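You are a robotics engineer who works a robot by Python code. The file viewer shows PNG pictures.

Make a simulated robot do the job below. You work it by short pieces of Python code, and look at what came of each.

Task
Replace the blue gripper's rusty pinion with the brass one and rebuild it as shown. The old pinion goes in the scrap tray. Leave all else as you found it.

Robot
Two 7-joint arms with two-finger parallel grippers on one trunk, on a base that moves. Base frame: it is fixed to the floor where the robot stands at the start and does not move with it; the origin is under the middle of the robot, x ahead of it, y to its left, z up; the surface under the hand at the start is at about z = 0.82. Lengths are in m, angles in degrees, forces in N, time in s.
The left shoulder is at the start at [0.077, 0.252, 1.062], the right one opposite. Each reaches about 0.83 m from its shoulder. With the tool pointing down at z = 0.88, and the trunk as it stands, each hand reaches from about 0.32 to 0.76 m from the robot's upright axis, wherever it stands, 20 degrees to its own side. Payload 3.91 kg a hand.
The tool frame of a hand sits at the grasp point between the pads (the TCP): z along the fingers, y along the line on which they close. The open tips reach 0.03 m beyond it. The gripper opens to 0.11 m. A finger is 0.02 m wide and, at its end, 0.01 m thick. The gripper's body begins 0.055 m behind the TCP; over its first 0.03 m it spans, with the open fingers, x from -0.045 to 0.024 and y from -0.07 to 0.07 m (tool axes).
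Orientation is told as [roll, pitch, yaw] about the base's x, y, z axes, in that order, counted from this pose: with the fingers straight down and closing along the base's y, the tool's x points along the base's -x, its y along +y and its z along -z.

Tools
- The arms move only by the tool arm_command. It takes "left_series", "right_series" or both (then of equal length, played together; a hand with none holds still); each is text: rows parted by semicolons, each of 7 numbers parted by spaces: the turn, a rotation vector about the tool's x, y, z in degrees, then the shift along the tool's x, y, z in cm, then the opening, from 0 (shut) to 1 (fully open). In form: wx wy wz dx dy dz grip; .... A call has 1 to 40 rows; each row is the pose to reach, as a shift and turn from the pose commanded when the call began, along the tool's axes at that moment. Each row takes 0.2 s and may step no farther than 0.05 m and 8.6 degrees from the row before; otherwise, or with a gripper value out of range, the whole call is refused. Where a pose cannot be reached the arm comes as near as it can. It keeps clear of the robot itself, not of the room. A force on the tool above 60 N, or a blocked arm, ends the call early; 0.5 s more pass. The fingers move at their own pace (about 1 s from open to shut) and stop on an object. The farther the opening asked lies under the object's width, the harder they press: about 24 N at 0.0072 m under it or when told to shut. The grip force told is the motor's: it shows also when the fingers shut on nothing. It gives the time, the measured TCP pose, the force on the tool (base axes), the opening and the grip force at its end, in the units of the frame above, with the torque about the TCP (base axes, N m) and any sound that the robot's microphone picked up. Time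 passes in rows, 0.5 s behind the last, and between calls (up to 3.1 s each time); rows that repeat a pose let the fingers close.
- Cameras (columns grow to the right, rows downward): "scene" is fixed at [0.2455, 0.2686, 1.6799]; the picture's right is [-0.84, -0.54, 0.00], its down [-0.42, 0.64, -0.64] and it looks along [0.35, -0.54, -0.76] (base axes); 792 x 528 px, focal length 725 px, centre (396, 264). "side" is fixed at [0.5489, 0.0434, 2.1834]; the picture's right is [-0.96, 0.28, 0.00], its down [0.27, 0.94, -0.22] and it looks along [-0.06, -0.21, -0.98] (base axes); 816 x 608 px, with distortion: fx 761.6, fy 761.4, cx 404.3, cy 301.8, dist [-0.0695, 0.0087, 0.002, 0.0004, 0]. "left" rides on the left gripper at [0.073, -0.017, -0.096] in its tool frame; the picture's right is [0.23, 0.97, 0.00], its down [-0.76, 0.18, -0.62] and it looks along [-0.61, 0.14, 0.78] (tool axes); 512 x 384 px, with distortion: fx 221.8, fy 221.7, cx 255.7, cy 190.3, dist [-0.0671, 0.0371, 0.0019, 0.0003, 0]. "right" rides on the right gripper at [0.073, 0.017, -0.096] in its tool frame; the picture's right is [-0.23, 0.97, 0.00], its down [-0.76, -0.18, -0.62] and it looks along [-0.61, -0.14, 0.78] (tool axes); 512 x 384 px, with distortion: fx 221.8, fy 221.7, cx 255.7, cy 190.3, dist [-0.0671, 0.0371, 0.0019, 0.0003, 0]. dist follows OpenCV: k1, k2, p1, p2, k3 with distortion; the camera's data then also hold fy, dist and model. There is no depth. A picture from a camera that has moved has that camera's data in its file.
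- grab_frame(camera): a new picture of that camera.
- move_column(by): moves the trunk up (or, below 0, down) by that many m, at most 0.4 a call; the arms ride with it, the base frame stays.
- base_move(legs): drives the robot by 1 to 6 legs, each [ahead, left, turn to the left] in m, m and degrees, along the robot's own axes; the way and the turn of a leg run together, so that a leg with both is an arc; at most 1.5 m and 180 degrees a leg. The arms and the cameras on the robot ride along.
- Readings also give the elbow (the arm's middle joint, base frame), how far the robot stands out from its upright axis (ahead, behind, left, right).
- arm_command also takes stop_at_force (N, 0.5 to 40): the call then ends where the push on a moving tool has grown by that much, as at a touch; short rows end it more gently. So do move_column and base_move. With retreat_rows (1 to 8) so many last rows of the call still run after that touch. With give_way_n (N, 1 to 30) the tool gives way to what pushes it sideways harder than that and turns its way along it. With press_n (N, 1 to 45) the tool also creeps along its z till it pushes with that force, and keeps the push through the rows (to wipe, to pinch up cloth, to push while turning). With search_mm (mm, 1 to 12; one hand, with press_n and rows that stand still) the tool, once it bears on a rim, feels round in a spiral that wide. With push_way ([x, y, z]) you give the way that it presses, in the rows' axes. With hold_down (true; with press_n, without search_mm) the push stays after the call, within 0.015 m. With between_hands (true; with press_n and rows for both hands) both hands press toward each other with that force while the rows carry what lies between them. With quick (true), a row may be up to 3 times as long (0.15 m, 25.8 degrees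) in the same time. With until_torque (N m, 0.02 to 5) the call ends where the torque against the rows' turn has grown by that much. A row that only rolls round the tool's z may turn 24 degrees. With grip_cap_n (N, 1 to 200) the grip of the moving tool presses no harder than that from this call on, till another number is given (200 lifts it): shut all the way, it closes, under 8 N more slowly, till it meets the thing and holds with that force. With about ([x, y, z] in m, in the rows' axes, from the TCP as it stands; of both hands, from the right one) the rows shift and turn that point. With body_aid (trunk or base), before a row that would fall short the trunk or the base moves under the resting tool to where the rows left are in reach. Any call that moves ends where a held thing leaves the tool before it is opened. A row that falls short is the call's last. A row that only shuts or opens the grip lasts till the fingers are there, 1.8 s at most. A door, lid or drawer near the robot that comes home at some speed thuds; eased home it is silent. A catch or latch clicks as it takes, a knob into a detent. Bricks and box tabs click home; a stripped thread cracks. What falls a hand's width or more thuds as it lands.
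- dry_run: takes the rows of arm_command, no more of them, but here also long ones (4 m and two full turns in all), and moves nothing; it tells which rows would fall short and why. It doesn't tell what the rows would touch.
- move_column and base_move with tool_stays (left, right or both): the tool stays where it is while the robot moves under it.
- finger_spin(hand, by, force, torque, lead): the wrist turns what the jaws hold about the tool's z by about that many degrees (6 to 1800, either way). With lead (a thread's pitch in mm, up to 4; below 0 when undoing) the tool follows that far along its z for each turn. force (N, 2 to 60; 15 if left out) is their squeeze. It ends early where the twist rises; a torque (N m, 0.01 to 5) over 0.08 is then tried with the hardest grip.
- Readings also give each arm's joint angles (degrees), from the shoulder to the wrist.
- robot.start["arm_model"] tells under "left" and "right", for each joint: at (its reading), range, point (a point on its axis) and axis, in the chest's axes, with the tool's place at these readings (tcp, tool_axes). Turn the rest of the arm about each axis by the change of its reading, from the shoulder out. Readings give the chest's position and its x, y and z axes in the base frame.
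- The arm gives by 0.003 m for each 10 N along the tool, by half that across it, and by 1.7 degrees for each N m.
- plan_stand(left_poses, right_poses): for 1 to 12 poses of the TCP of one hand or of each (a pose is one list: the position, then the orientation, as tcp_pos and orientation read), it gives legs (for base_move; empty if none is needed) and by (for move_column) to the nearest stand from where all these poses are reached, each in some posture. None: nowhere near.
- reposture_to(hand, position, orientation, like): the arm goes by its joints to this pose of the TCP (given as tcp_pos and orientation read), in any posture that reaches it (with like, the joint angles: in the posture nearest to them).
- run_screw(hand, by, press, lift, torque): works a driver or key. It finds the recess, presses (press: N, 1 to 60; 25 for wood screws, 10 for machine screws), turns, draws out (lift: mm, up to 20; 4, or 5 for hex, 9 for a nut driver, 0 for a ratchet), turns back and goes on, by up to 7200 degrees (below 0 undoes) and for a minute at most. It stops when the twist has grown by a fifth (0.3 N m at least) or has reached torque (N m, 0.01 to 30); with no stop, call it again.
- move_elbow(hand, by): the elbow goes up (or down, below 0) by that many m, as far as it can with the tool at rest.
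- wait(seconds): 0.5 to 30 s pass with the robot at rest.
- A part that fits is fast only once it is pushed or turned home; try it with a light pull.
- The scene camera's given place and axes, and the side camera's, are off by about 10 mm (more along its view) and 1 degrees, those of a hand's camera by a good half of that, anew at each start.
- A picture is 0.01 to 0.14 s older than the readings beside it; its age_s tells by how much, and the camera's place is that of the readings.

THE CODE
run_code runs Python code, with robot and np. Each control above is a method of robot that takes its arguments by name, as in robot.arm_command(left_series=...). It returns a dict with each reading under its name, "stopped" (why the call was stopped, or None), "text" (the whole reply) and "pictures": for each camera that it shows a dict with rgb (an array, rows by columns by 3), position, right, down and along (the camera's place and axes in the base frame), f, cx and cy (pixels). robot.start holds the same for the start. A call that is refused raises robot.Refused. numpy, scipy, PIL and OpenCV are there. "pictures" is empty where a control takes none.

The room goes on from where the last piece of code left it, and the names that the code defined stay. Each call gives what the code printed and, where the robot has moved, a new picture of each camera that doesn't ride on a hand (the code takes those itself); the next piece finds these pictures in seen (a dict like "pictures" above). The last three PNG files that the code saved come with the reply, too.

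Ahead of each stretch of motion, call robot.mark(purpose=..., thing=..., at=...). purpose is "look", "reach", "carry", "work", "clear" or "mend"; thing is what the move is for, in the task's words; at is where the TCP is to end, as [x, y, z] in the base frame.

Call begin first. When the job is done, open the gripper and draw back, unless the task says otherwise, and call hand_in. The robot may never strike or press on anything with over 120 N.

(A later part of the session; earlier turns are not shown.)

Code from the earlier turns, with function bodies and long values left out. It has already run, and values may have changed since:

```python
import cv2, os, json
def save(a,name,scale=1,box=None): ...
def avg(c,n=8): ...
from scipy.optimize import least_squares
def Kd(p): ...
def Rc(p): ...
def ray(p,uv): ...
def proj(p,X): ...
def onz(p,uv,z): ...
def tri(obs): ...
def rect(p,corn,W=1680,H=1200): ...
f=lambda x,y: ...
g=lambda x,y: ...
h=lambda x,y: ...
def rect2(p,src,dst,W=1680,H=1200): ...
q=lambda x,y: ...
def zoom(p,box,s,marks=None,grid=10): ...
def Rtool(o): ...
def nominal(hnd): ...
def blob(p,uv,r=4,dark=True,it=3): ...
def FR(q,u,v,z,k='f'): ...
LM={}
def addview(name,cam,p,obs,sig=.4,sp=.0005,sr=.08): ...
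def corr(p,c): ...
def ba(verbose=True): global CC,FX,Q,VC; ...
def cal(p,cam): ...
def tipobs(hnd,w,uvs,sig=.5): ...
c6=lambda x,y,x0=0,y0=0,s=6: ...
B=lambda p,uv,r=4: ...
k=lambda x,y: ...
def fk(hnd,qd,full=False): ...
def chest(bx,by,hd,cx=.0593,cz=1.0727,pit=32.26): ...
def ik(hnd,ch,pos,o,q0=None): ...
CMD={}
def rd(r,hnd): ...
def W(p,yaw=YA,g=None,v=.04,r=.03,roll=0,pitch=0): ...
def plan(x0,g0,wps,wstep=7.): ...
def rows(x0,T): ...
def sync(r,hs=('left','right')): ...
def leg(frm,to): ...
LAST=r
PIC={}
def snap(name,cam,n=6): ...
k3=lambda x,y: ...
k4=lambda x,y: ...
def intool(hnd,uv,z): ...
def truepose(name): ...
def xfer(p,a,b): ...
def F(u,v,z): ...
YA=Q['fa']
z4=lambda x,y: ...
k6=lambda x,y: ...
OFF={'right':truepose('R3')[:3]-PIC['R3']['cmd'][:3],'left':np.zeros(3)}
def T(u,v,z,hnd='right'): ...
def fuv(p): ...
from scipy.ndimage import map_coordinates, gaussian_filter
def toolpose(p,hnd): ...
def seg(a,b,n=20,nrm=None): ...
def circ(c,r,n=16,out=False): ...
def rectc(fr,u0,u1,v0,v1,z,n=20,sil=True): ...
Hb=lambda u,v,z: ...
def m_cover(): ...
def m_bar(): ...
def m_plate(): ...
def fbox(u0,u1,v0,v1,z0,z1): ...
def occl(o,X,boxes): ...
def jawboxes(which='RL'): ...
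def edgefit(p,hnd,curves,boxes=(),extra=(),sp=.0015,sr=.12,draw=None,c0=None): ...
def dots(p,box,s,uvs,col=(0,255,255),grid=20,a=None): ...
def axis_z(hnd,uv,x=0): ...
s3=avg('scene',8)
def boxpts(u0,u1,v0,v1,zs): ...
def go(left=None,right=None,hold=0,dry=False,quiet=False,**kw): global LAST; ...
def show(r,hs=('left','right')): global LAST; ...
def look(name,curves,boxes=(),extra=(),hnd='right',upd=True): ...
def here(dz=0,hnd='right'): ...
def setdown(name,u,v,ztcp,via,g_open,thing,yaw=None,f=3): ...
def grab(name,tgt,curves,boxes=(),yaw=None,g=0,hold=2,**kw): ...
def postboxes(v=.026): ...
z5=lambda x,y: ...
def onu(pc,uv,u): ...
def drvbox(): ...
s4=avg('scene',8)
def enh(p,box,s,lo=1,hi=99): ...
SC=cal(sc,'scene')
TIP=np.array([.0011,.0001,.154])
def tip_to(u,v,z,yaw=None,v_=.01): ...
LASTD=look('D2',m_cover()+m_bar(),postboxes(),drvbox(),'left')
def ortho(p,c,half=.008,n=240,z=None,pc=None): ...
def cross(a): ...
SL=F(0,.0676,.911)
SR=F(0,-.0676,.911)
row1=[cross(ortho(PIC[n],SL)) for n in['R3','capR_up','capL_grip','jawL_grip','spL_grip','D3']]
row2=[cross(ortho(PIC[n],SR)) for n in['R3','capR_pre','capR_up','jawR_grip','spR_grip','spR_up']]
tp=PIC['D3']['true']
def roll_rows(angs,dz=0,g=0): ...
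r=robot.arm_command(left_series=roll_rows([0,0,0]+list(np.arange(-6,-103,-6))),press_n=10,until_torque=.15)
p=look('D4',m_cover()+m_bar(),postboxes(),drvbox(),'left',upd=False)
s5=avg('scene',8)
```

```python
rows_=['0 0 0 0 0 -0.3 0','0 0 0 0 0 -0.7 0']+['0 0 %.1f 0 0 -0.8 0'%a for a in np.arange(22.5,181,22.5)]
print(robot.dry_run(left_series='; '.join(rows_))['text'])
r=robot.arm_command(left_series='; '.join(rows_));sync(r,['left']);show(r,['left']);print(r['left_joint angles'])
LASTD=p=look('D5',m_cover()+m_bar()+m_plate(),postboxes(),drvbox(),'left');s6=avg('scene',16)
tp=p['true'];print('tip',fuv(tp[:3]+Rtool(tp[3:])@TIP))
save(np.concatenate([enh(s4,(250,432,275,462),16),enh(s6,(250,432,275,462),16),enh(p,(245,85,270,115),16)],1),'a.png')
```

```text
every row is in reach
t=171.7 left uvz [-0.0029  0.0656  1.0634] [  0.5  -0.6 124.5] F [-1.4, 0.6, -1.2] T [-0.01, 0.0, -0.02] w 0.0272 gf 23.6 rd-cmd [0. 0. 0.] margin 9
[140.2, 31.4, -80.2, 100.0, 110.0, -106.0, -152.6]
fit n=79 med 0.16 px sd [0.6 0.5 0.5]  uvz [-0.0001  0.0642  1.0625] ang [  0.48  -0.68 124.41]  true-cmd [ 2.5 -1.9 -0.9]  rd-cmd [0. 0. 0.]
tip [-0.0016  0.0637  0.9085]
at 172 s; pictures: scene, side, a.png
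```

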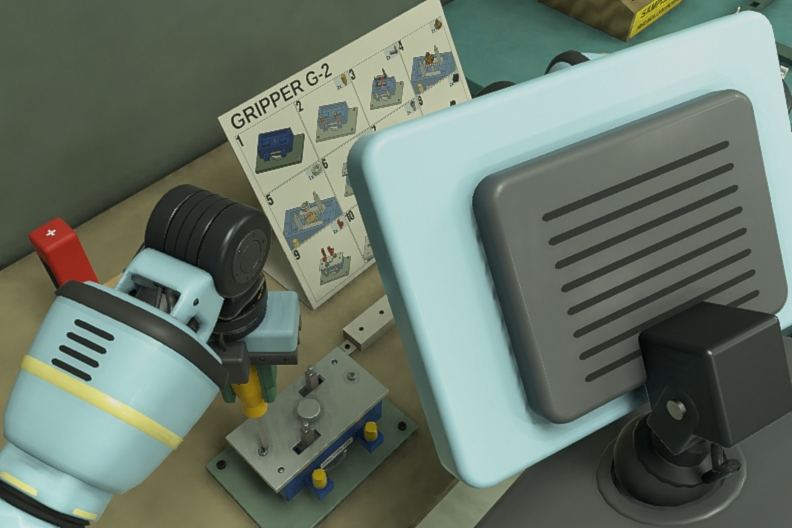

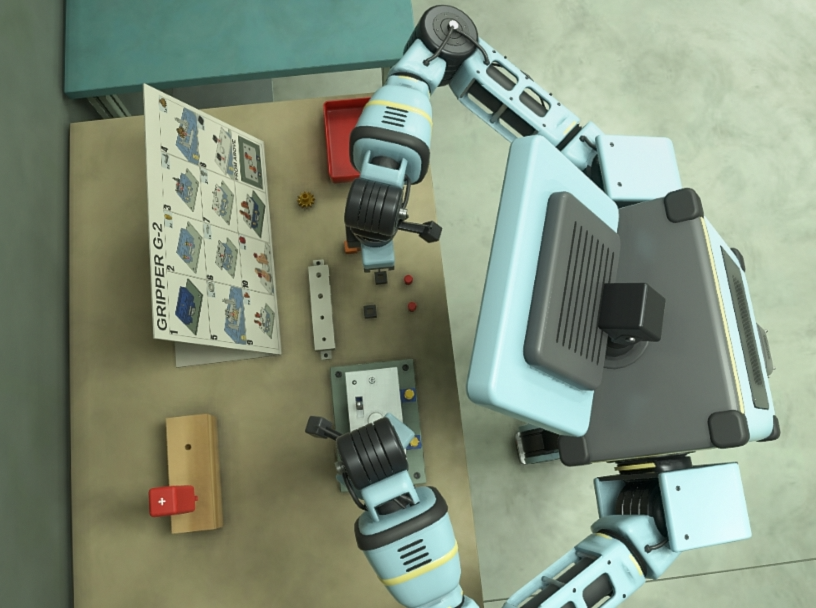

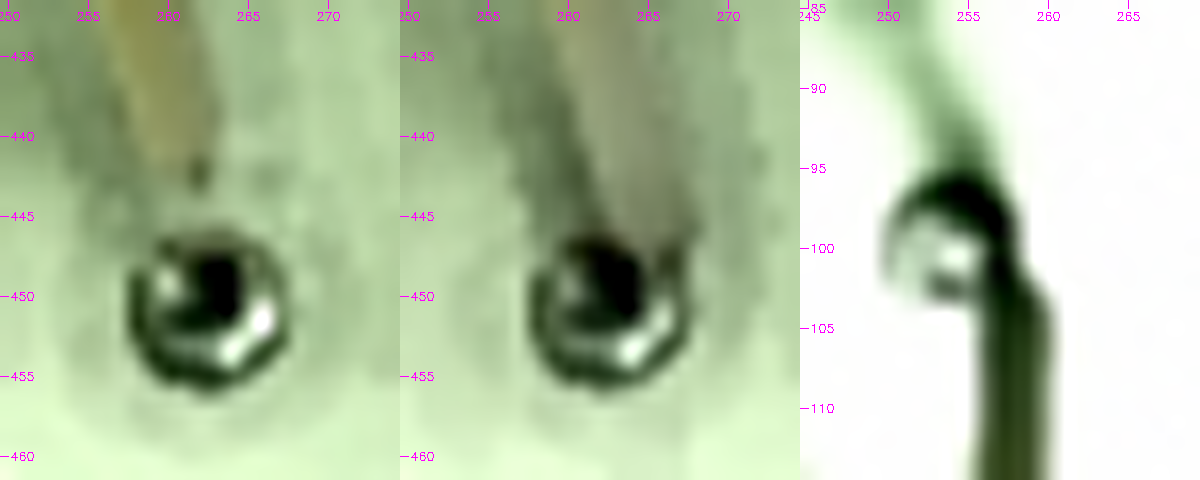

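```python
robot.mark(purpose='mend',thing='cover screw',at=F(0,.058,1.057).tolist())
CMD['left'][5]=CMD['left'][5]-360 if CMD['left'][5]>100 else CMD['left'][5]
TIP=np.array([.0008,.0001,.150])
def tipW(u,v,z,yaw,v_=.01,r=.003):
    tcp=F(u,v,z)-Rtool([0,0,yaw])@TIP;return W(tcp-OFF['left'],yaw,v=v_,r=r)
yw=CMD['left'][5]
r=go(left=[tipW(-.001,.062,.9145,yw),tipW(0,.057,.9145,yw)],quiet=True)
r=go(left=[tipW(0,.057,.900,yw,.0015)],stop_at_force=2.5)
p=look('D6',m_cover()+m_bar()+m_plate(),postboxes(),drvbox(),'left');s6=avg('scene',16)
print('length',p['true'][2]-Q['zc'])
save(np.concatenate([enh(s6,(255,425,280,460),16),enh(p,(242,85,267,120),16)],1),'a.png')
```

```text
t=174.6 left uvz [-0.0008  0.0579  1.0594] [  0.    0.  124.5] F [-0.1, 0.7, -0.2] T [0.03, -0.01, 0.0] w 0.0272 gf 23.5 rd-cmd [ 2.3 -1.5  0. ] margin 10
   | stopped in row 9 (left hand): the force on the tool changed by as much as was asked; the commanded pose now lies on the row's line, as far along as the tool got
fit n=86 med 0.15 px sd [0.8 0.5 0.5]  uvz [-0.0001  0.0575  1.0569] ang [  0.08  -0.04 124.5 ]  true-cmd [ 2.9 -2.1 -2.5]  rd-cmd [ 2.3 -1.5  0. ]
length 0.1489165711545839
at 175 s; pictures: scene, side, a.png
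```

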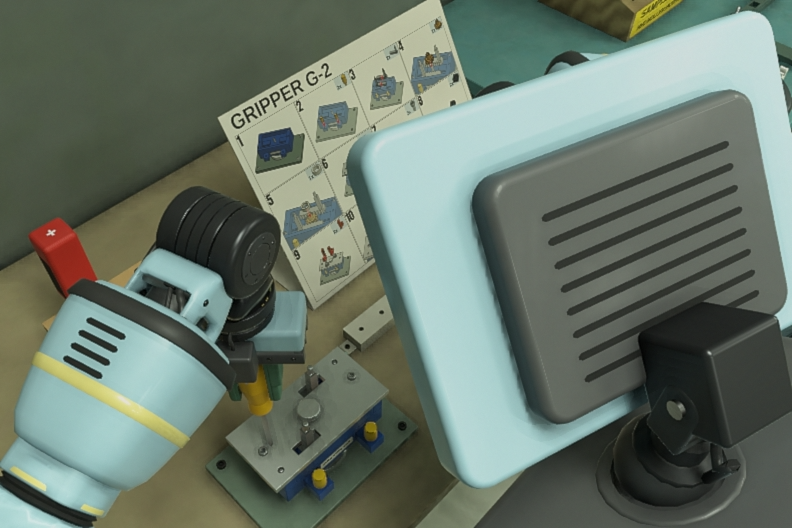

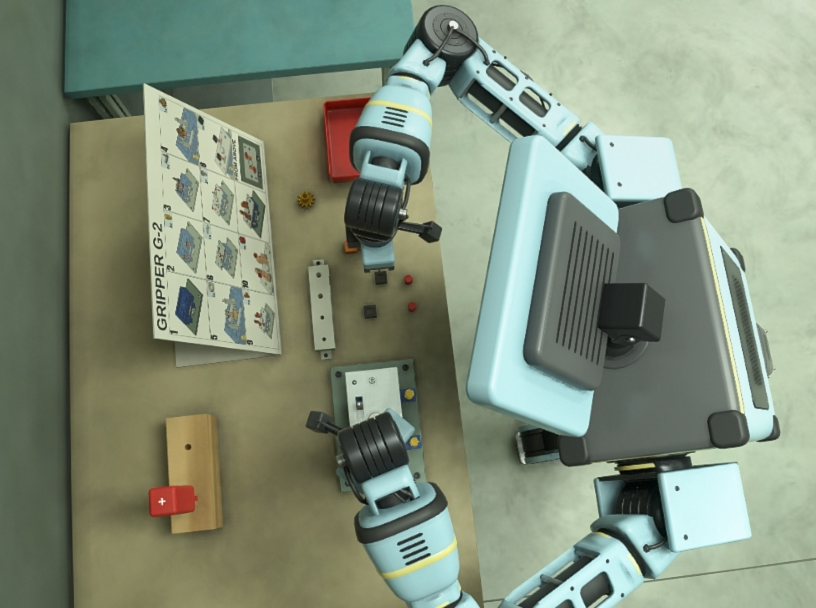

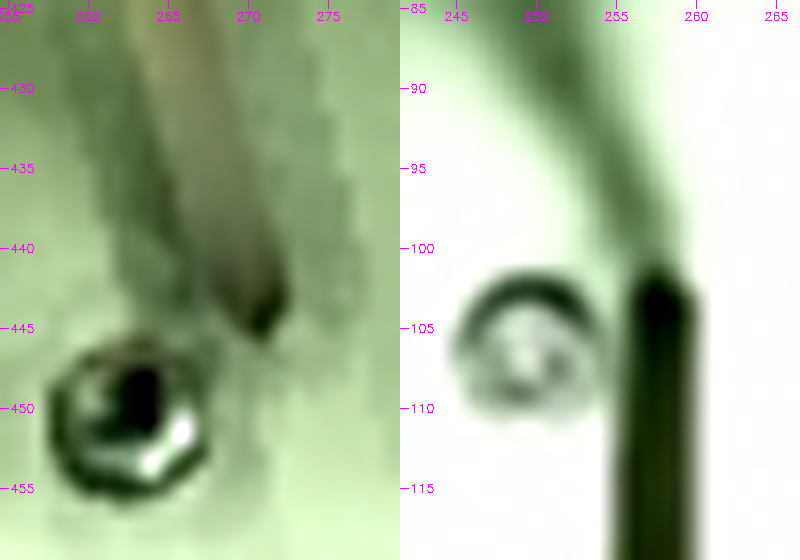

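```python
e=np.array([262.4,449.7])-proj(SC,F(0,.0676,.9126));print('e',e, proj(SC,LM['pinL'](Q)),blob(s6,(280.6,469.5),4))
for n,uv,hp in [('D1',(261.6,443.8),(257.7,99.7)),('D6',(270.8,446.0),(257.6,100.2)),('D5',(266,448.3),(257.8,100))]:
    tp=PIC[n]['true'];Rt=Rtool(tp[3:]);z=tp[2]-.149
    X=onz(SC,np.array(uv)-e,z);X2=onz(PIC[n]['cal'],hp,z)
    print(n,fuv(X),fuv(X2),'tool',Rt.T@(X-tp[:3]),Rt.T@(X2-tp[:3]))
for n in['D3','D4']:
    tp=PIC[n]['true'];print(n,Rtool(tp[3:]).T@(F(0,.0676,.911)-tp[:3]),proj(PIC[n]['cal'],F(0,.0676,.9126)))
save(np.concatenate([enh(PIC[n],(240,90,275,135),8) for n in('L5','D1','D2','D3','D4','D6')],1),'a.png')
```

```text
e [-0.3212  0.0007] [280.7558 469.1146] [280.3196 469.0753]
D1 [-0.0032  0.0683  0.932 ] [-0.0031  0.0668  0.932 ] tool [0.0028 0.0012 0.149 ] [ 0.0027 -0.0003  0.149 ]
D6 [-0.001   0.0572  0.9079] [0.0014 0.056  0.9079] tool [-0.0003  0.0007  0.149 ] [ 0.0022 -0.0002  0.149 ]
D5 [-0.0019  0.064   0.9135] [-0.0005  0.0629  0.9135] tool [0.0006 0.0002 0.149 ] [ 0.0024 -0.      0.149 ]
D3 [ 0.0018 -0.0008  0.1491] [256.9185 100.8208]
D4 [0.0008 0.001  0.1492] [258.3174 101.9987]
at 175 s; pictures: a.png
```

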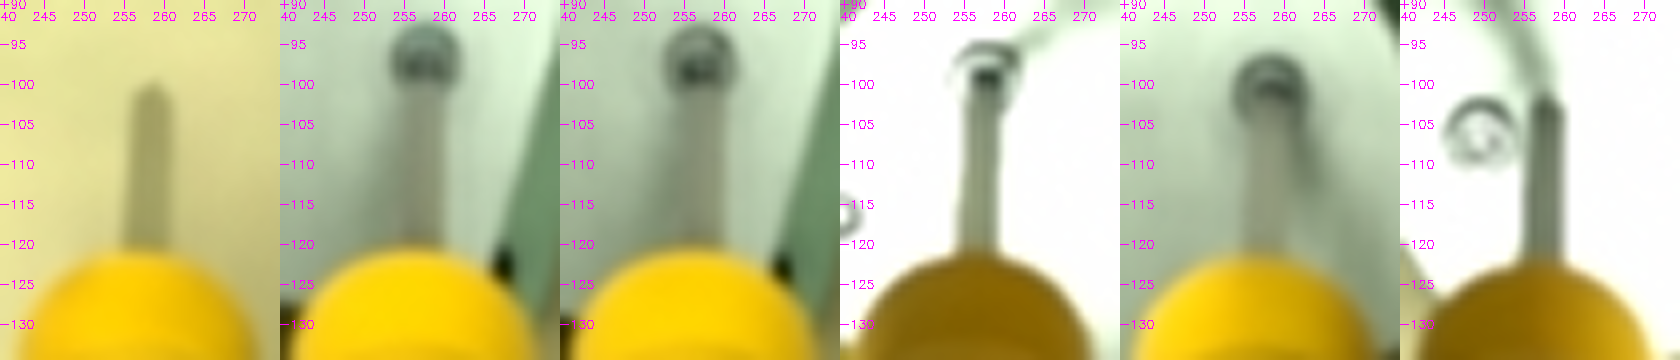

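```python
TIP=np.array([.0005,.0003,.149])
robot.mark(purpose='work',thing='cover screw',at=F(0,.0676,1.06).tolist())
r=go(left=[tipW(0,.058,.916,yw,.006),tipW(0,.0676,.916,yw,.006)],quiet=True)
p=look('D7',m_cover()+m_bar()+m_plate(),postboxes(),drvbox(),'left');s7=avg('scene',12)
def tipof(p): tp=p['true'];return fuv(tp[:3]+Rtool(tp[3:])@TIP)
print('tip',tipof(p))
r=go(left=[tipW(0,.0676,.915,yw,.0015,0),tipW(0,.0676,.905,yw,.0015)],stop_at_force=3)
p2=look('D8',m_cover()+m_bar()+m_plate(),postboxes(),drvbox(),'left',upd=False);print('tip',tipof(p2));s8=avg('scene',12)
r=robot.arm_command(left_series=roll_rows([0,0,0]+list(np.arange(-5,-111,-5))),press_n=10,until_torque=.1)
show(r,['left'])
p3=look('D9',m_cover()+m_bar()+m_plate(),postboxes(),drvbox(),'left',upd=False);print('tip',tipof(p3));s9=avg('scene',12)
save(np.concatenate([np.concatenate([enh(s,(250,432,275,460),14) for s in(s7,s8,s9)],1),np.concatenate([enh(s,(245,90,270,128),14) for s in(p,p2,p3)],1)],0),'a.png')
```

```text
fit n=76 med 0.15 px sd [0.6 0.5 0.5]  uvz [0.0003 0.0686 1.0651] ang [  0.15  -0.11 124.43]  true-cmd [ 3.4 -1.7 -2.4]  rd-cmd [ 1.3 -0.3 -0.2]
tip [-0.0001  0.068   0.9161]
t=177.8 left uvz [-0.001   0.0698  1.062 ] [  0.    0.1 124.5] F [1.0, -1.3, -0.4] T [-0.07, -0.07, 0.0] w 0.027 gf 23.2 rd-cmd [ 2.8  0.1 -0. ] margin 9
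   | stopped in row 7 (left hand): the force on the tool changed by as much as was asked; the commanded pose now lies on the row's line, as far along as the tool got
fit n=76 med 0.16 px sd [0.6 0.6 0.5]  uvz [0.     0.0683 1.059 ] ang [  0.     0.08 124.51]  true-cmd [ 3.5 -1.6 -3. ]  rd-cmd [ 2.8  0.1 -0. ]
tip [0.0003 0.0676 0.91  ]
t=183.6 left uvz [-0.0037  0.0693  1.062 ] [   0.4   -0.4 -125.5] F [-0.1, -1.5, 9.2] T [-0.21, 0.0, 0.0] w 0.027 gf 23.2 rd-cmd [ 0.   0.1 -0. ] margin 14
fit n=74 med 0.33 px sd [0.7 0.7 0.9]  uvz [-0.0013  0.0678  1.0564] ang [   0.45   -0.3  -125.34]  true-cmd [ 2.2 -1.9 -5.6]  rd-cmd [ 0.   0.1 -0. ]
tip [-0.      0.0669  0.9074]
at 184 s; pictures: scene, side, a.png
```

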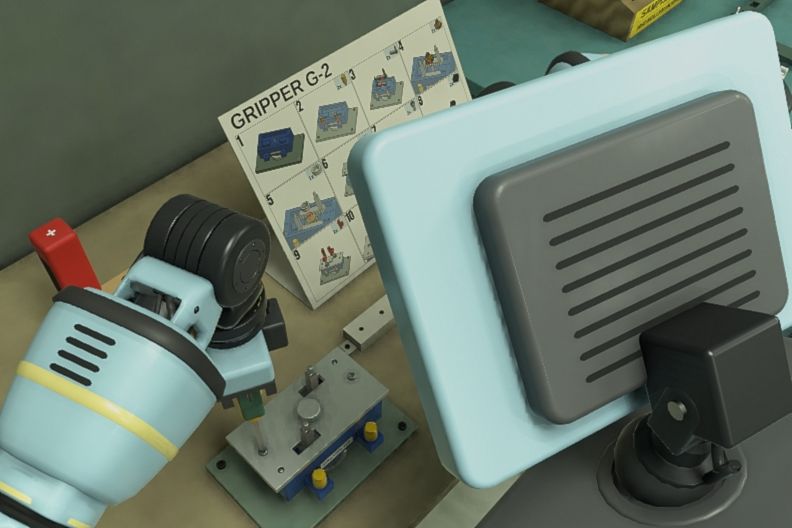

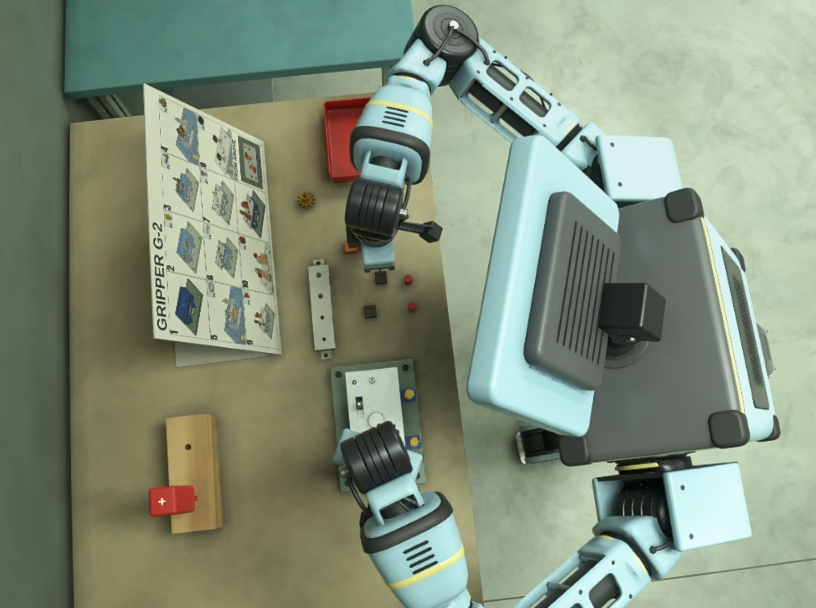

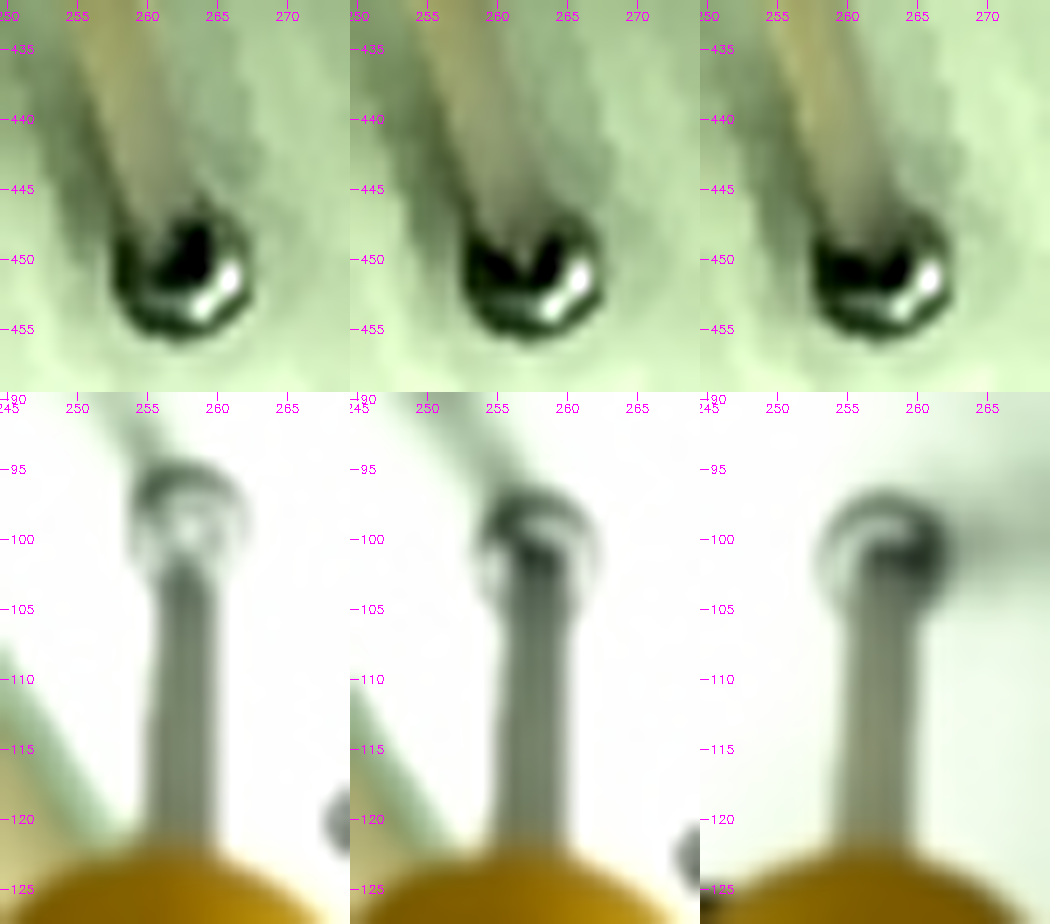

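```python
def shift(a,b,box):
    x0,y0,x1,y1=box;A=a['rgbf'].mean(2);Bm=b['rgbf'].mean(2);yy,xx=np.mgrid[y0:y1,x0:x1]
    t=A[y0:y1,x0:x1].ravel()
    fn=lambda x:(map_coordinates(Bm,[yy+x[1],xx+x[0]],order=3).ravel()*x[2]+x[3]-t)
    rr=least_squares(fn,[0,0,1,0],loss='soft_l1',f_scale=3);return np.round(rr.x[:2],2),round(float(np.std(rr.fun)),1)
for n,s in [('s4',s4),('s6',s6),('s7',s7),('s8',s8),('s9',s9)]:
    print(n,shift(s3,s,(257,453,270,459)),'pin',shift(s3,s,(275,464,287,475)))
print('px per mm of rise',(proj(SC,F(0,.0676,.911))-proj(SC,F(0,.0676,.910))))
```

```text
s4 (array([ 0., -0.]), 3.0) pin (array([ 0.  , -0.03]), 1.6)
s6 (array([0.  , 0.03]), 4.2) pin (array([ 0., -0.]), 1.4)
s7 (array([-0.  , -0.01]), 4.4) pin (array([-0.  , -0.01]), 1.4)
s8 (array([0.  , 0.01]), 5.7) pin (array([-0.01, -0.  ]), 1.4)
s9 (array([-0.01, -0.04]), 6.5) pin (array([-0.01, -0.01]), 2.1)
px per mm of rise [-0.1103 -0.4134]
at 184 s; pictures: none, as the robot has not moved
```

```python
rw=roll_rows(list(np.arange(-10,-191,-10)))
print(robot.dry_run(left_series=rw)['text'])
r=robot.arm_command(left_series=rw,press_n=12)
sync(r,['left']);show(r,['left']);print(r['left_joint angles'])
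p3=look('D10',m_cover()+m_bar()+m_plate(),postboxes(),drvbox(),'left',upd=False);print('tip',tipof(p3));s10=avg('scene',16)
print(shift(s3,s10,(257,453,270,459)),'pin',shift(s3,s10,(275,464,287,475)))
save(np.concatenate([enh(s9,(250,432,275,460),14),enh(s10,(250,432,275,460),14),enh(p3,(245,90,270,118),14)],1),'a.png')
```

```text
every row is in reach
t=187.9 left uvz [-0.0022  0.0684  1.0621] [-0.2  0.5 64.6] F [-0.3, -2.0, 12.8] T [-0.25, 0.04, 0.0] w 0.027 gf 23.1 rd-cmd [0. 0. 0.] margin 14
[155.8, 32.4, -100.8, 101.4, 119.3, -91.8, 141.4]
fit n=106 med 0.24 px sd [0.6 0.6 0.6]  uvz [-0.001   0.0678  1.0581] ang [-0.17  0.46 64.54]  true-cmd [ 1.  -0.8 -4. ]  rd-cmd [0. 0. 0.]
tip [-0.0013  0.0661  0.9091]
(array([-0.01, -0.05]), 8.4) pin (array([-0.04, -0.01]), 2.0)
at 188 s; pictures: scene, side, a.png
```

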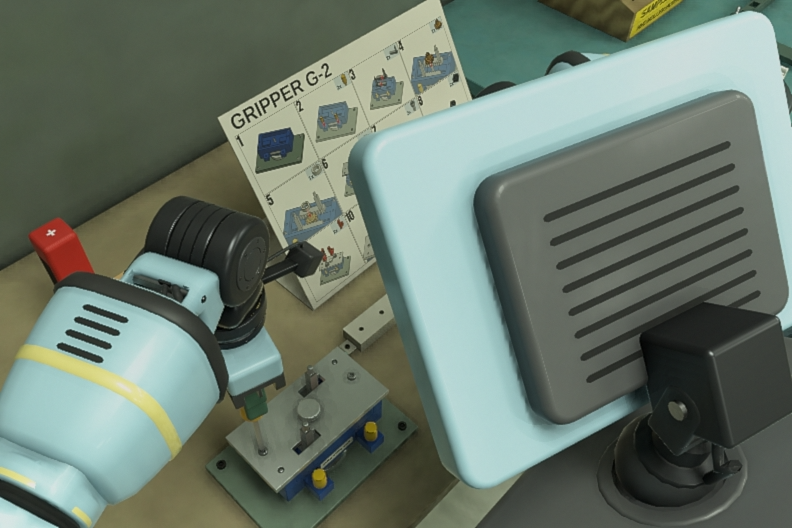

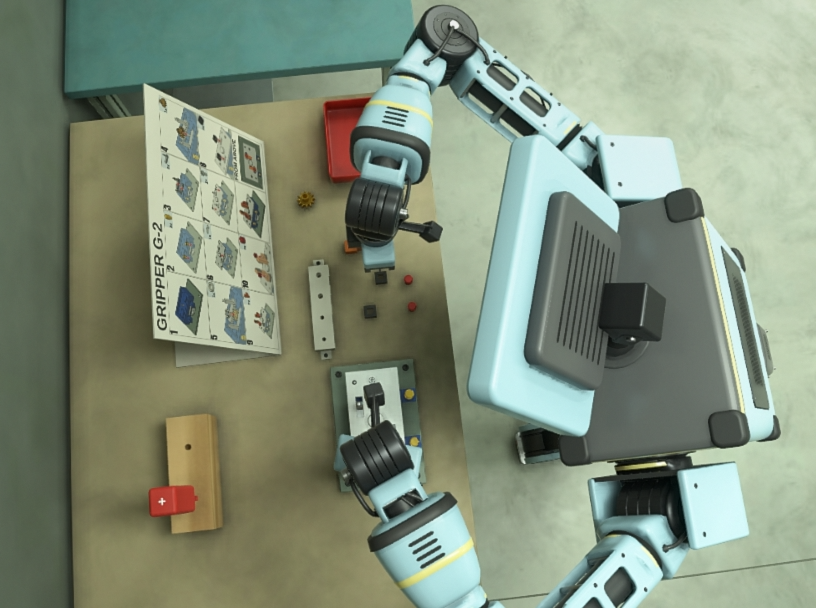

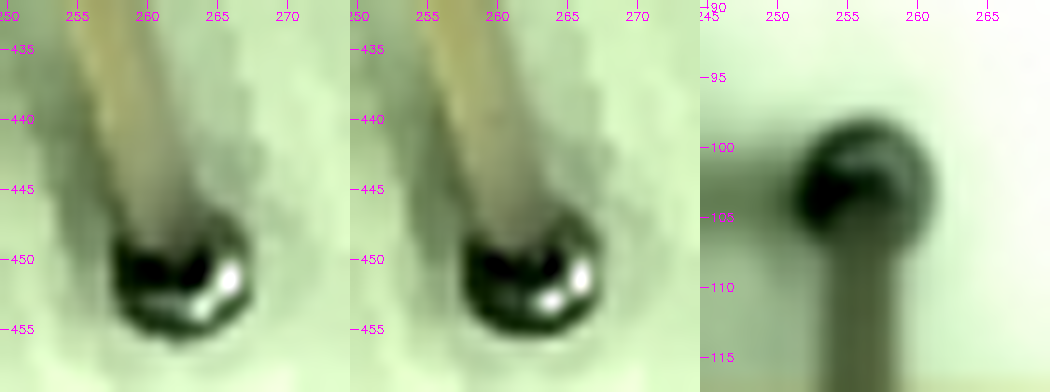

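```python
def gz(p,box,s,lo=20,hi=200):
    g=np.clip((p['rgbf']-lo)/(hi-lo)*255,0,255).astype(np.uint8)
    a=cv2.resize(g[box[1]:box[3],box[0]:box[2]],None,fx=s,fy=s,interpolation=cv2.INTER_LANCZOS4)
    return a
bx=(254,443,271,459)
save(np.concatenate([gz(s,bx,18) for s in(s3,s6,s8,s9,s10)],1),'a.png')
for n in ['L5','D1','D2','D3','D4','D6','D8','D9','D10']:
    im=PIC[n]['rgbf'];yv=(im[...,0]-im[...,2])/(im.sum(2)+1)
    prof=yv[112:132,254:259].mean(1);mid=(prof[:3].mean()+prof[-4:].mean())/2;i=np.argmax(prof>mid)
    print(n,'collar y %.2f'%(112+i-1+(mid-prof[i-1])/(prof[i]-prof[i-1])),end='; ')
save(np.concatenate([zoom(PIC[n],(215,110,295,225),4,grid=10) for n in('L5','D2','D4','D10')],1),'b.png')
```

```text
L5 collar y 121.50; D1 collar y 121.02; D2 collar y 121.06; D3 collar y 121.64; D4 collar y 122.12; D6 collar y 122.73; D8 collar y 122.68; D9 collar y 122.62; D10 collar y 123.12;
at 188 s; pictures: a.png, b.png
```

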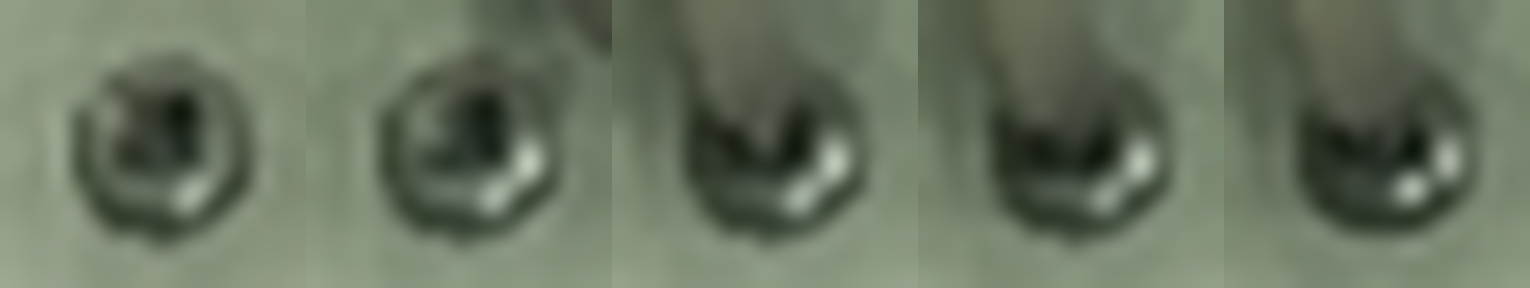

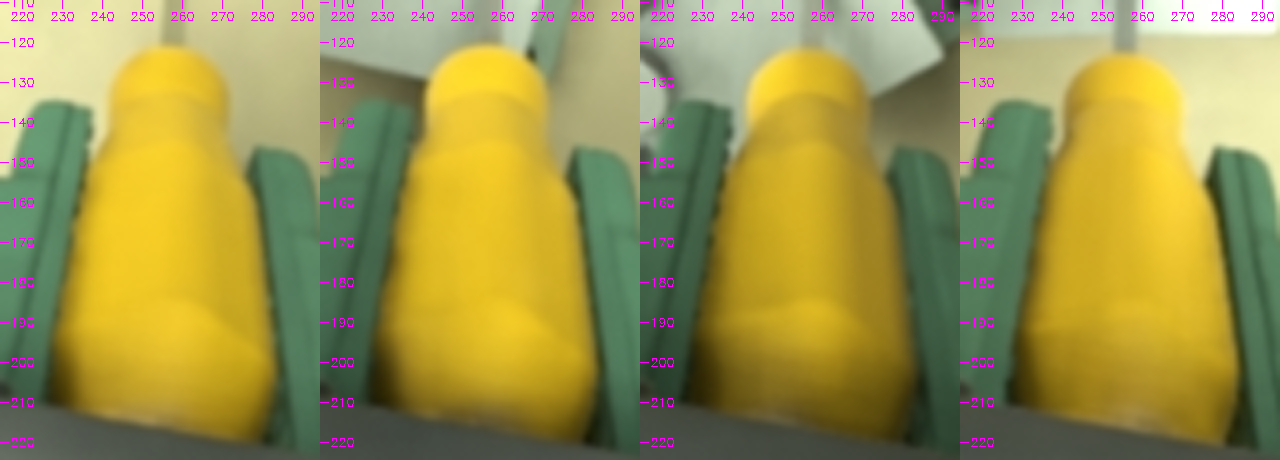

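```python
rows_=['0 0 0 0 0 -0.5 0','0 0 0 0 0 -1.1 0']+['0 0 %.1f 0 0 -1.1 0'%a for a in np.arange(22.5,271,22.5)]
r=robot.arm_command(left_series='; '.join(rows_));sync(r,['left']);CMD['left'][3:5]=0;show(r,['left']);print(r['left_joint angles'],r['left_orientation'])
p=look('D11',m_cover()+m_bar()+m_plate(),postboxes(),drvbox(),'left');print('tip',tipof(p));s11=avg('scene',16)
save(np.concatenate([gz(s3,bx,18),gz(s11,bx,18),enh(p,(245,90,270,114),12)],1),'a.png')
```

```text
t=191.2 left uvz [-0.0019  0.0713  1.0684] [  0.2   0.2 154.6] F [0.7, -0.9, -0.7] T [-0.02, 0.03, -0.02] w 0.027 gf 23.4 rd-cmd [0. 0. 0.] margin 11
[142.6, 32.7, -83.0, 101.0, 111.0, -103.7, -123.6] [0.2, 0.2, 154.6]
fit n=135 med 0.20 px sd [0.6 0.6 0.5]  uvz [-0.001   0.0693  1.0649] ang [  0.17   0.17 154.54]  true-cmd [ 0.5 -2.1 -3.5]  rd-cmd [0. 0. 0.]
tip [-0.0002  0.0683  0.9159]
at 191 s; pictures: scene, side, a.png
```

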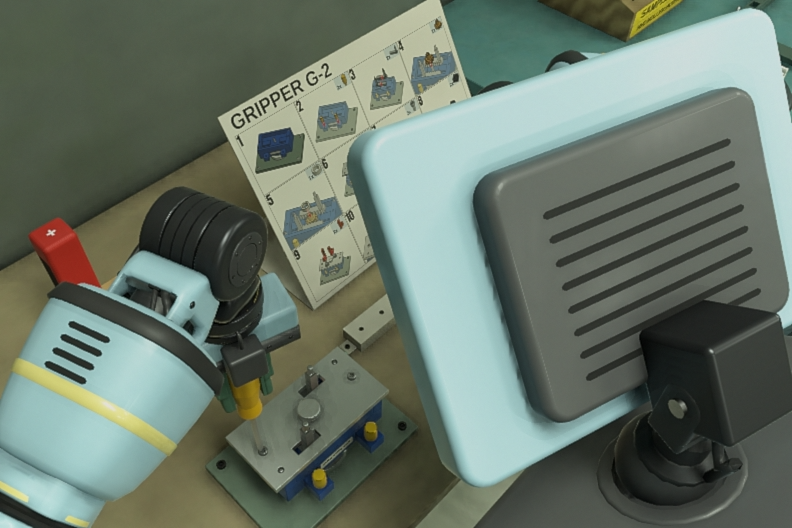

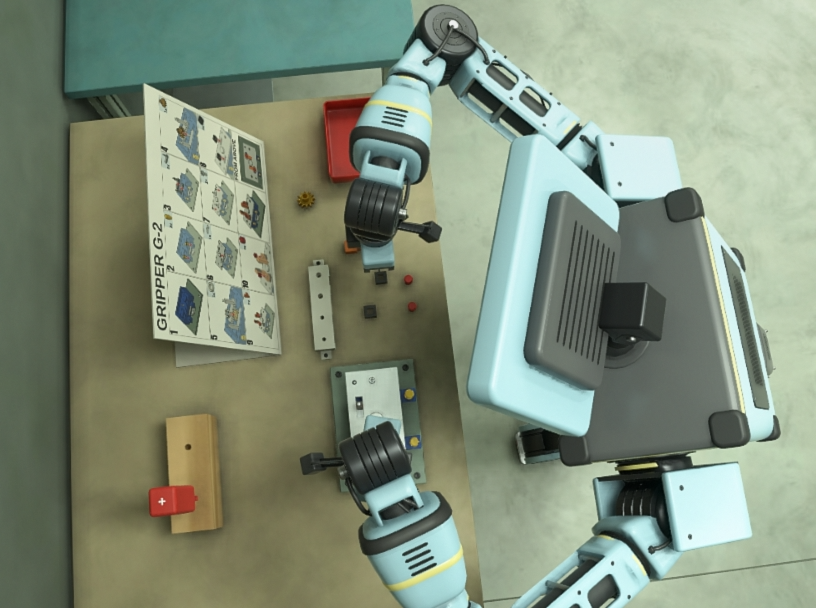

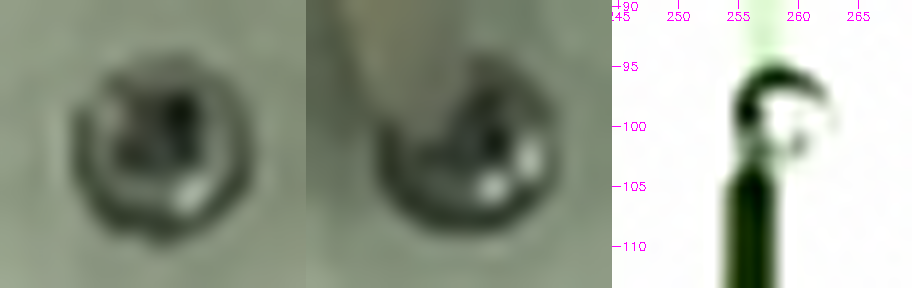

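```python
def tipest(p):
    im=p['rgbf'];yv=(im[...,0]-im[...,2])/(im.sum(2)+1)
    prof=yv[112:132,254:259].mean(1);mid=(prof[:3].mean()+prof[-4:].mean())/2;i=np.argmax(prof>mid)
    cy=112+i-1+(mid-prof[i-1])/(prof[i]-prof[i-1])
    row=yv[int(round(cy))+7:int(round(cy))+11,232:282].mean(0);mid=(row[20:30].mean()+(row[:3].mean()+row[-4:-1].mean())/2)/2
    xs=np.arange(232,282);on=np.where(row>mid)[0];a,b=on[0],on[-1]
    xa=xs[a]-(row[a]-mid)/(row[a]-row[a-1]);xb=xs[b]+(row[b]-mid)/(row[b]-row[min(b+1,49)]+1e-9)
    g=im.mean(2)[110:118,250:264].mean(0);w=np.clip(np.interp(np.arange(14),[0,13],[g[:2].mean(),g[-2:].mean()])-g,0,None);w=np.clip(w-.3*w.max(),0,None)
    sx=250+(w*np.arange(14)).sum()/w.sum()
    return cy,(xa+xb)/2,sx
for n in ['L5','D1','D2','D3','D4','D6','D8','D9','D10','D11']: print(n,np.round(tipest(PIC[n]),2))
TIP=np.array([-.0002,-.0018,.149])
print('tip',tipof(PIC['D11']))
CMD['left'][3:]=[.17,.17,-205.4]
yw=-205.4
r=go(left=[tipW(0,.0676,.9145,yw,.003)],quiet=True)
p=look('D12',m_cover()+m_bar()+m_plate(),postboxes(),drvbox(),'left');print('tip',tipof(p),np.round(tipest(p),2))
rw=roll_rows([0,0,0,-8,-20,-36,-54]+list(np.arange(-76,-271,-21.55)))
r=robot.arm_command(left_series=rw,press_n=12,about=TIP.tolist());sync(r,['left']);show(r,['left']);print(r['left_orientation'])
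p3=look('D13',m_cover()+m_bar()+m_plate(),postboxes(),drvbox(),'left',upd=False);print('tip',tipof(p3),np.round(tipest(p3),2));s13=avg('scene',16)
save(np.concatenate([gz(s3,bx,18),gz(s10,bx,18),gz(s13,bx,18),enh(p,(245,90,270,114),12),enh(p3,(245,90,270,114),12)],1),'a.png')
```

```text
L5 [121.5  256.87 258.01]
D1 [121.02 255.97 256.64]
D2 [121.06 256.27 256.28]
D3 [121.64 256.21 257.03]
D4 [122.12 256.41 257.05]
D6 [122.73 256.13 257.43]
D8 [122.68 256.09 257.46]
D9 [122.62 256.01 257.36]
D10 [123.12 255.39 255.91]
D11 [123.62 255.15 256.03]
tip [-0.0004  0.0705  0.9159]
fit n=132 med 0.21 px sd [1.  0.6 0.5]  uvz [0.0004 0.0649 1.0633] ang [ -0.14  -0.36 154.63]  true-cmd [ 1.1 -3.1 -3.7]  rd-cmd [ 0.3 -2.8 -1.4]
tip [-0.0001  0.0673  0.9143] [123.64 255.17 256.02]
t=196.5 left uvz [-0.0031  0.0668  1.0625] [-0.2  0.1 64.2] F [0.4, -1.2, 12.6] T [-0.17, -0.1, 0.0] w 0.027 gf 22.8 rd-cmd [0. 0. 0.] margin 12
[-0.2, 0.1, 64.2]
fit n=109 med 0.21 px sd [0.6 0.6 0.5]  uvz [-0.0014  0.0668  1.0587] ang [-0.17 -0.1  64.11]  true-cmd [ 1.7 -0.3 -3.8]  rd-cmd [0. 0. 0.]
tip [0.0009 0.0666 0.9097] [122.92 255.49 255.96]
at 196 s; pictures: scene, side, a.png
```

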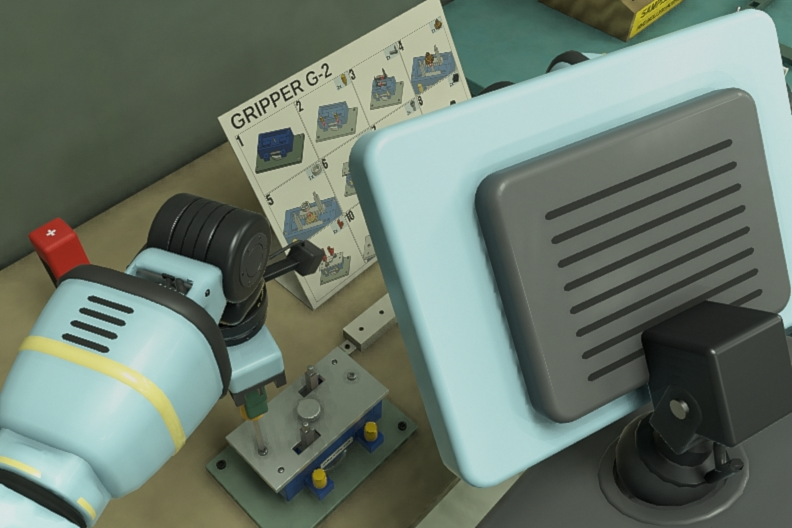

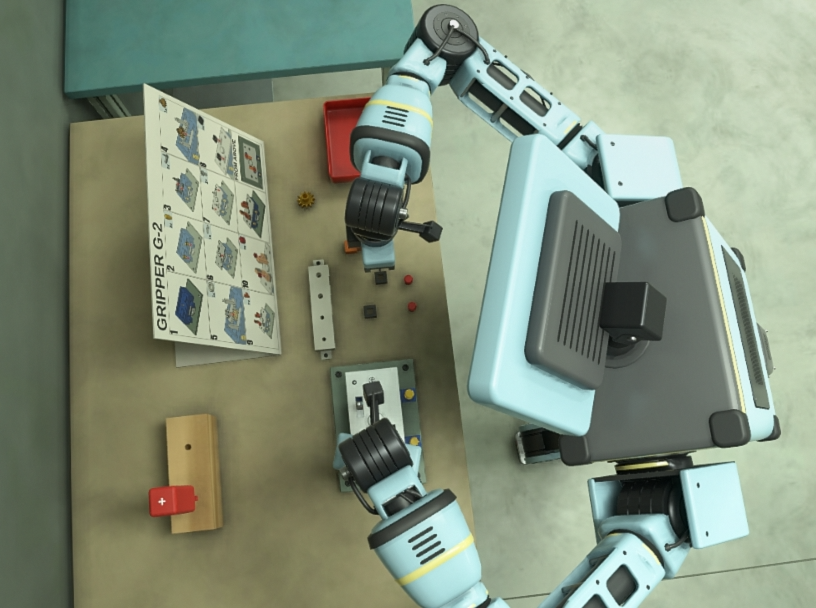

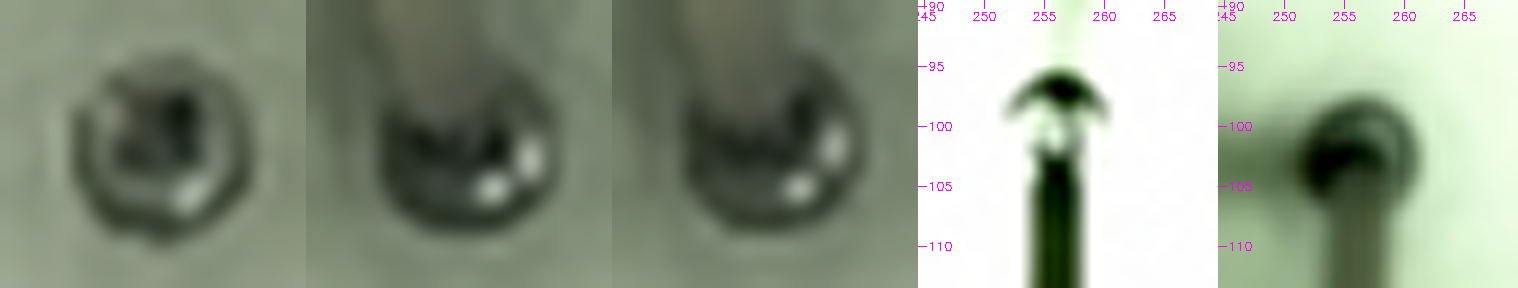

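```python
ZL=[]
def stroke(sgn=-1,press=12,lift=.0095,ang=270,until=None,fit=True,tag=''):
    # wind back clear of the head, then press and turn about the tip
    r=LAST;Rt=Rtool(rd(r,'left')[3:]);Tq=np.array(r['left_ft_torque']);Fl=np.array([-Tq[1],Tq[0],0])/.149
    c=np.clip(Rt.T@Fl*.00035,-.0007,.0007)*100
    n=int(np.ceil(ang/23))
    ra=['0 0 0 %.3f %.3f %.3f 0'%(c[0]/2,c[1]/2,-lift*55),'0 0 0 %.3f %.3f %.3f 0'%(c[0],c[1],-lift*100)]+['0 0 %.2f %.3f %.3f %.3f 0'%(-sgn*a,c[0],c[1],-lift*100) for a in np.linspace(0,ang,n+1)[1:]]
    r=robot.arm_command(left_series='; '.join(ra),about=TIP.tolist())
    if r['stopped']: show(r,['left']);raise SystemExit('stopped in wind-back')
    return turn(sgn,press,ang,until,fit)
def turn(sgn=-1,press=12,ang=270,until=None,fit=True):
    n=int(np.ceil((ang-36)/23))
    rw=roll_rows(sgn*np.array([0,0,6,18,36]+list(np.linspace(36,ang,n+1)[1:])))
    r=robot.arm_command(left_series=rw,press_n=press,about=TIP.tolist(),**({'until_torque':until} if until else {}))
    sync(r,['left']);global LAST;LAST=r
    p=snap('Dx','left',3)
    import io,contextlib
    with contextlib.redirect_stdout(io.StringIO()): edgefit(p,'left',m_cover()+m_bar()+m_plate(),postboxes(),drvbox(),c0=None,sp=.003)
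    t=tipof(p);ZL.append(t[2])
    extra=[l for l in r['text'].split('\n') if l.startswith('heard')]
    print('t=%.0f tip'%r['time_s'],t,'rd z %.4f'%r['left_tcp_pos'][2],'yaw',r['left_orientation'][2],'F',r['left_wrist_force'],'T',r['left_ft_torque'],'w',r['left_grip_width'],np.round(tipest(p),1),extra,r['stopped'] or '')
    return r
TIP=np.array([0,-.0017,.149])
for i in range(6):
    r=stroke()
    if r['stopped']: break
s14=avg('scene',16);b2=(252,436,273,459)
save(np.concatenate([gz(s3,b2,14),gz(s13,b2,14),gz(s14,b2,14),enh(PIC['Dx'],(245,90,270,113),14)],1),'a.png')
```

```text
t=204 tip [0.001  0.067  0.9104] rd z 1.0630 yaw 64.6 F [0.9, 0.0, 12.2] T [0.02, 0.02, 0.0] w 0.027 [122.8 255.6 256. ] [] 
t=212 tip [0.0008 0.0668 0.9109] rd z 1.0643 yaw 64.5 F [1.6, 0.7, 11.8] T [0.11, -0.18, 0.01] w 0.027 [122.9 255.7 256. ] [] 
t=219 tip [0.0008 0.0667 0.9115] rd z 1.0641 yaw 64.6 F [-0.4, -0.3, 12.2] T [0.02, -0.04, -0.04] w 0.027 [123.  255.5 256. ] [] 
t=227 tip [0.0008 0.0666 0.9119] rd z 1.0649 yaw 64.6 F [1.0, 0.6, 12.3] T [0.04, -0.04, -0.05] w 0.027 [123.  255.5 255.9] [] 
t=234 tip [0.0009 0.0667 0.9131] rd z 1.0655 yaw 64.2 F [0.7, -1.1, 11.5] T [-0.15, -0.08, -0.05] w 0.027 [123.  255.6 256. ] [] 
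t=242 tip [0.0008 0.0665 0.9131] rd z 1.0663 yaw 64.4 F [0.5, -0.6, 12.2] T [-0.02, -0.02, 0.01] w 0.027 [122.9 255.6 256.1] []
at 242 s; pictures: scene, side, a.png
```

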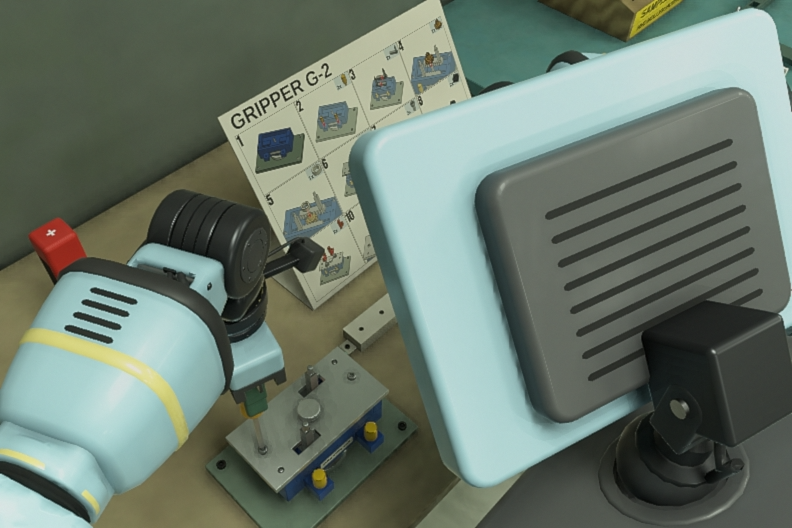

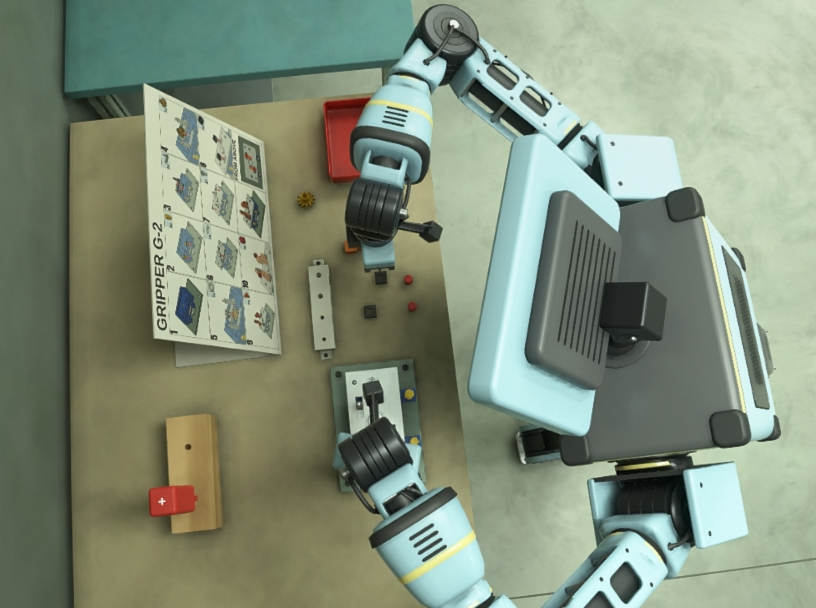

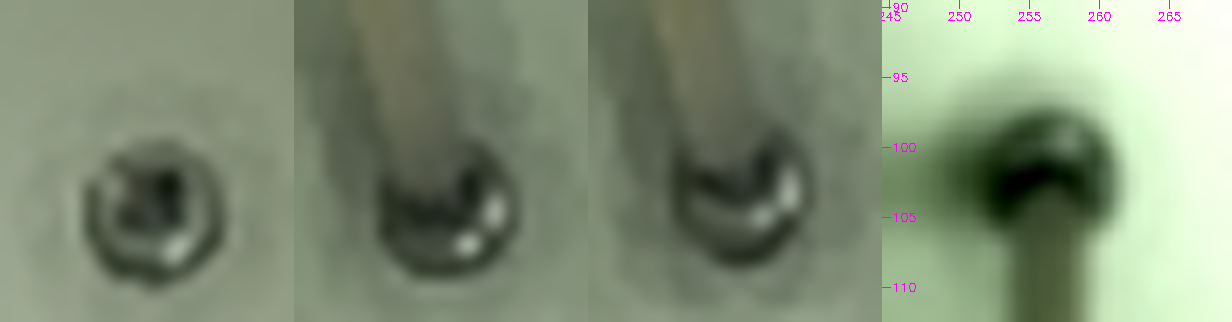

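```python
def undo_loop(S0,nmax,sprev):
    for i in range(nmax):
        r=stroke()
        s=avg('scene',10)
        c=proj(SC,F(S0[0],S0[1],ZL[-1]+.001));x,y=int(round(c[0])),int(round(c[1]))
        d,res=shift(sprev,s,(x-5,y-1,x+7,y+6));rise=-(d@np.array([.11,.413]))/(.11**2+.413**2)
        print('   rise %.2f mm'%rise,d,res);sprev=s
        if r['stopped'] or rise<.3: break
    return s
s15=undo_loop((0,.0676),10,s14)
save(np.concatenate([gz(s3,b2,14),gz(s14,b2,14),gz(s15,b2,14),enh(PIC['Dx'],(245,90,270,113),14)],1),'a.png')
```

```text
t=249 tip [0.0007 0.0673 0.913 ] rd z 1.0650 yaw 64.6 F [0.0, -0.7, 12.4] T [0.01, 0.0, -0.03] w 0.027 [122.9 255.6 256. ] [] 
   rise -0.01 mm [-0.25  0.07] 7.5
at 249 s; pictures: scene, side, a.png
```

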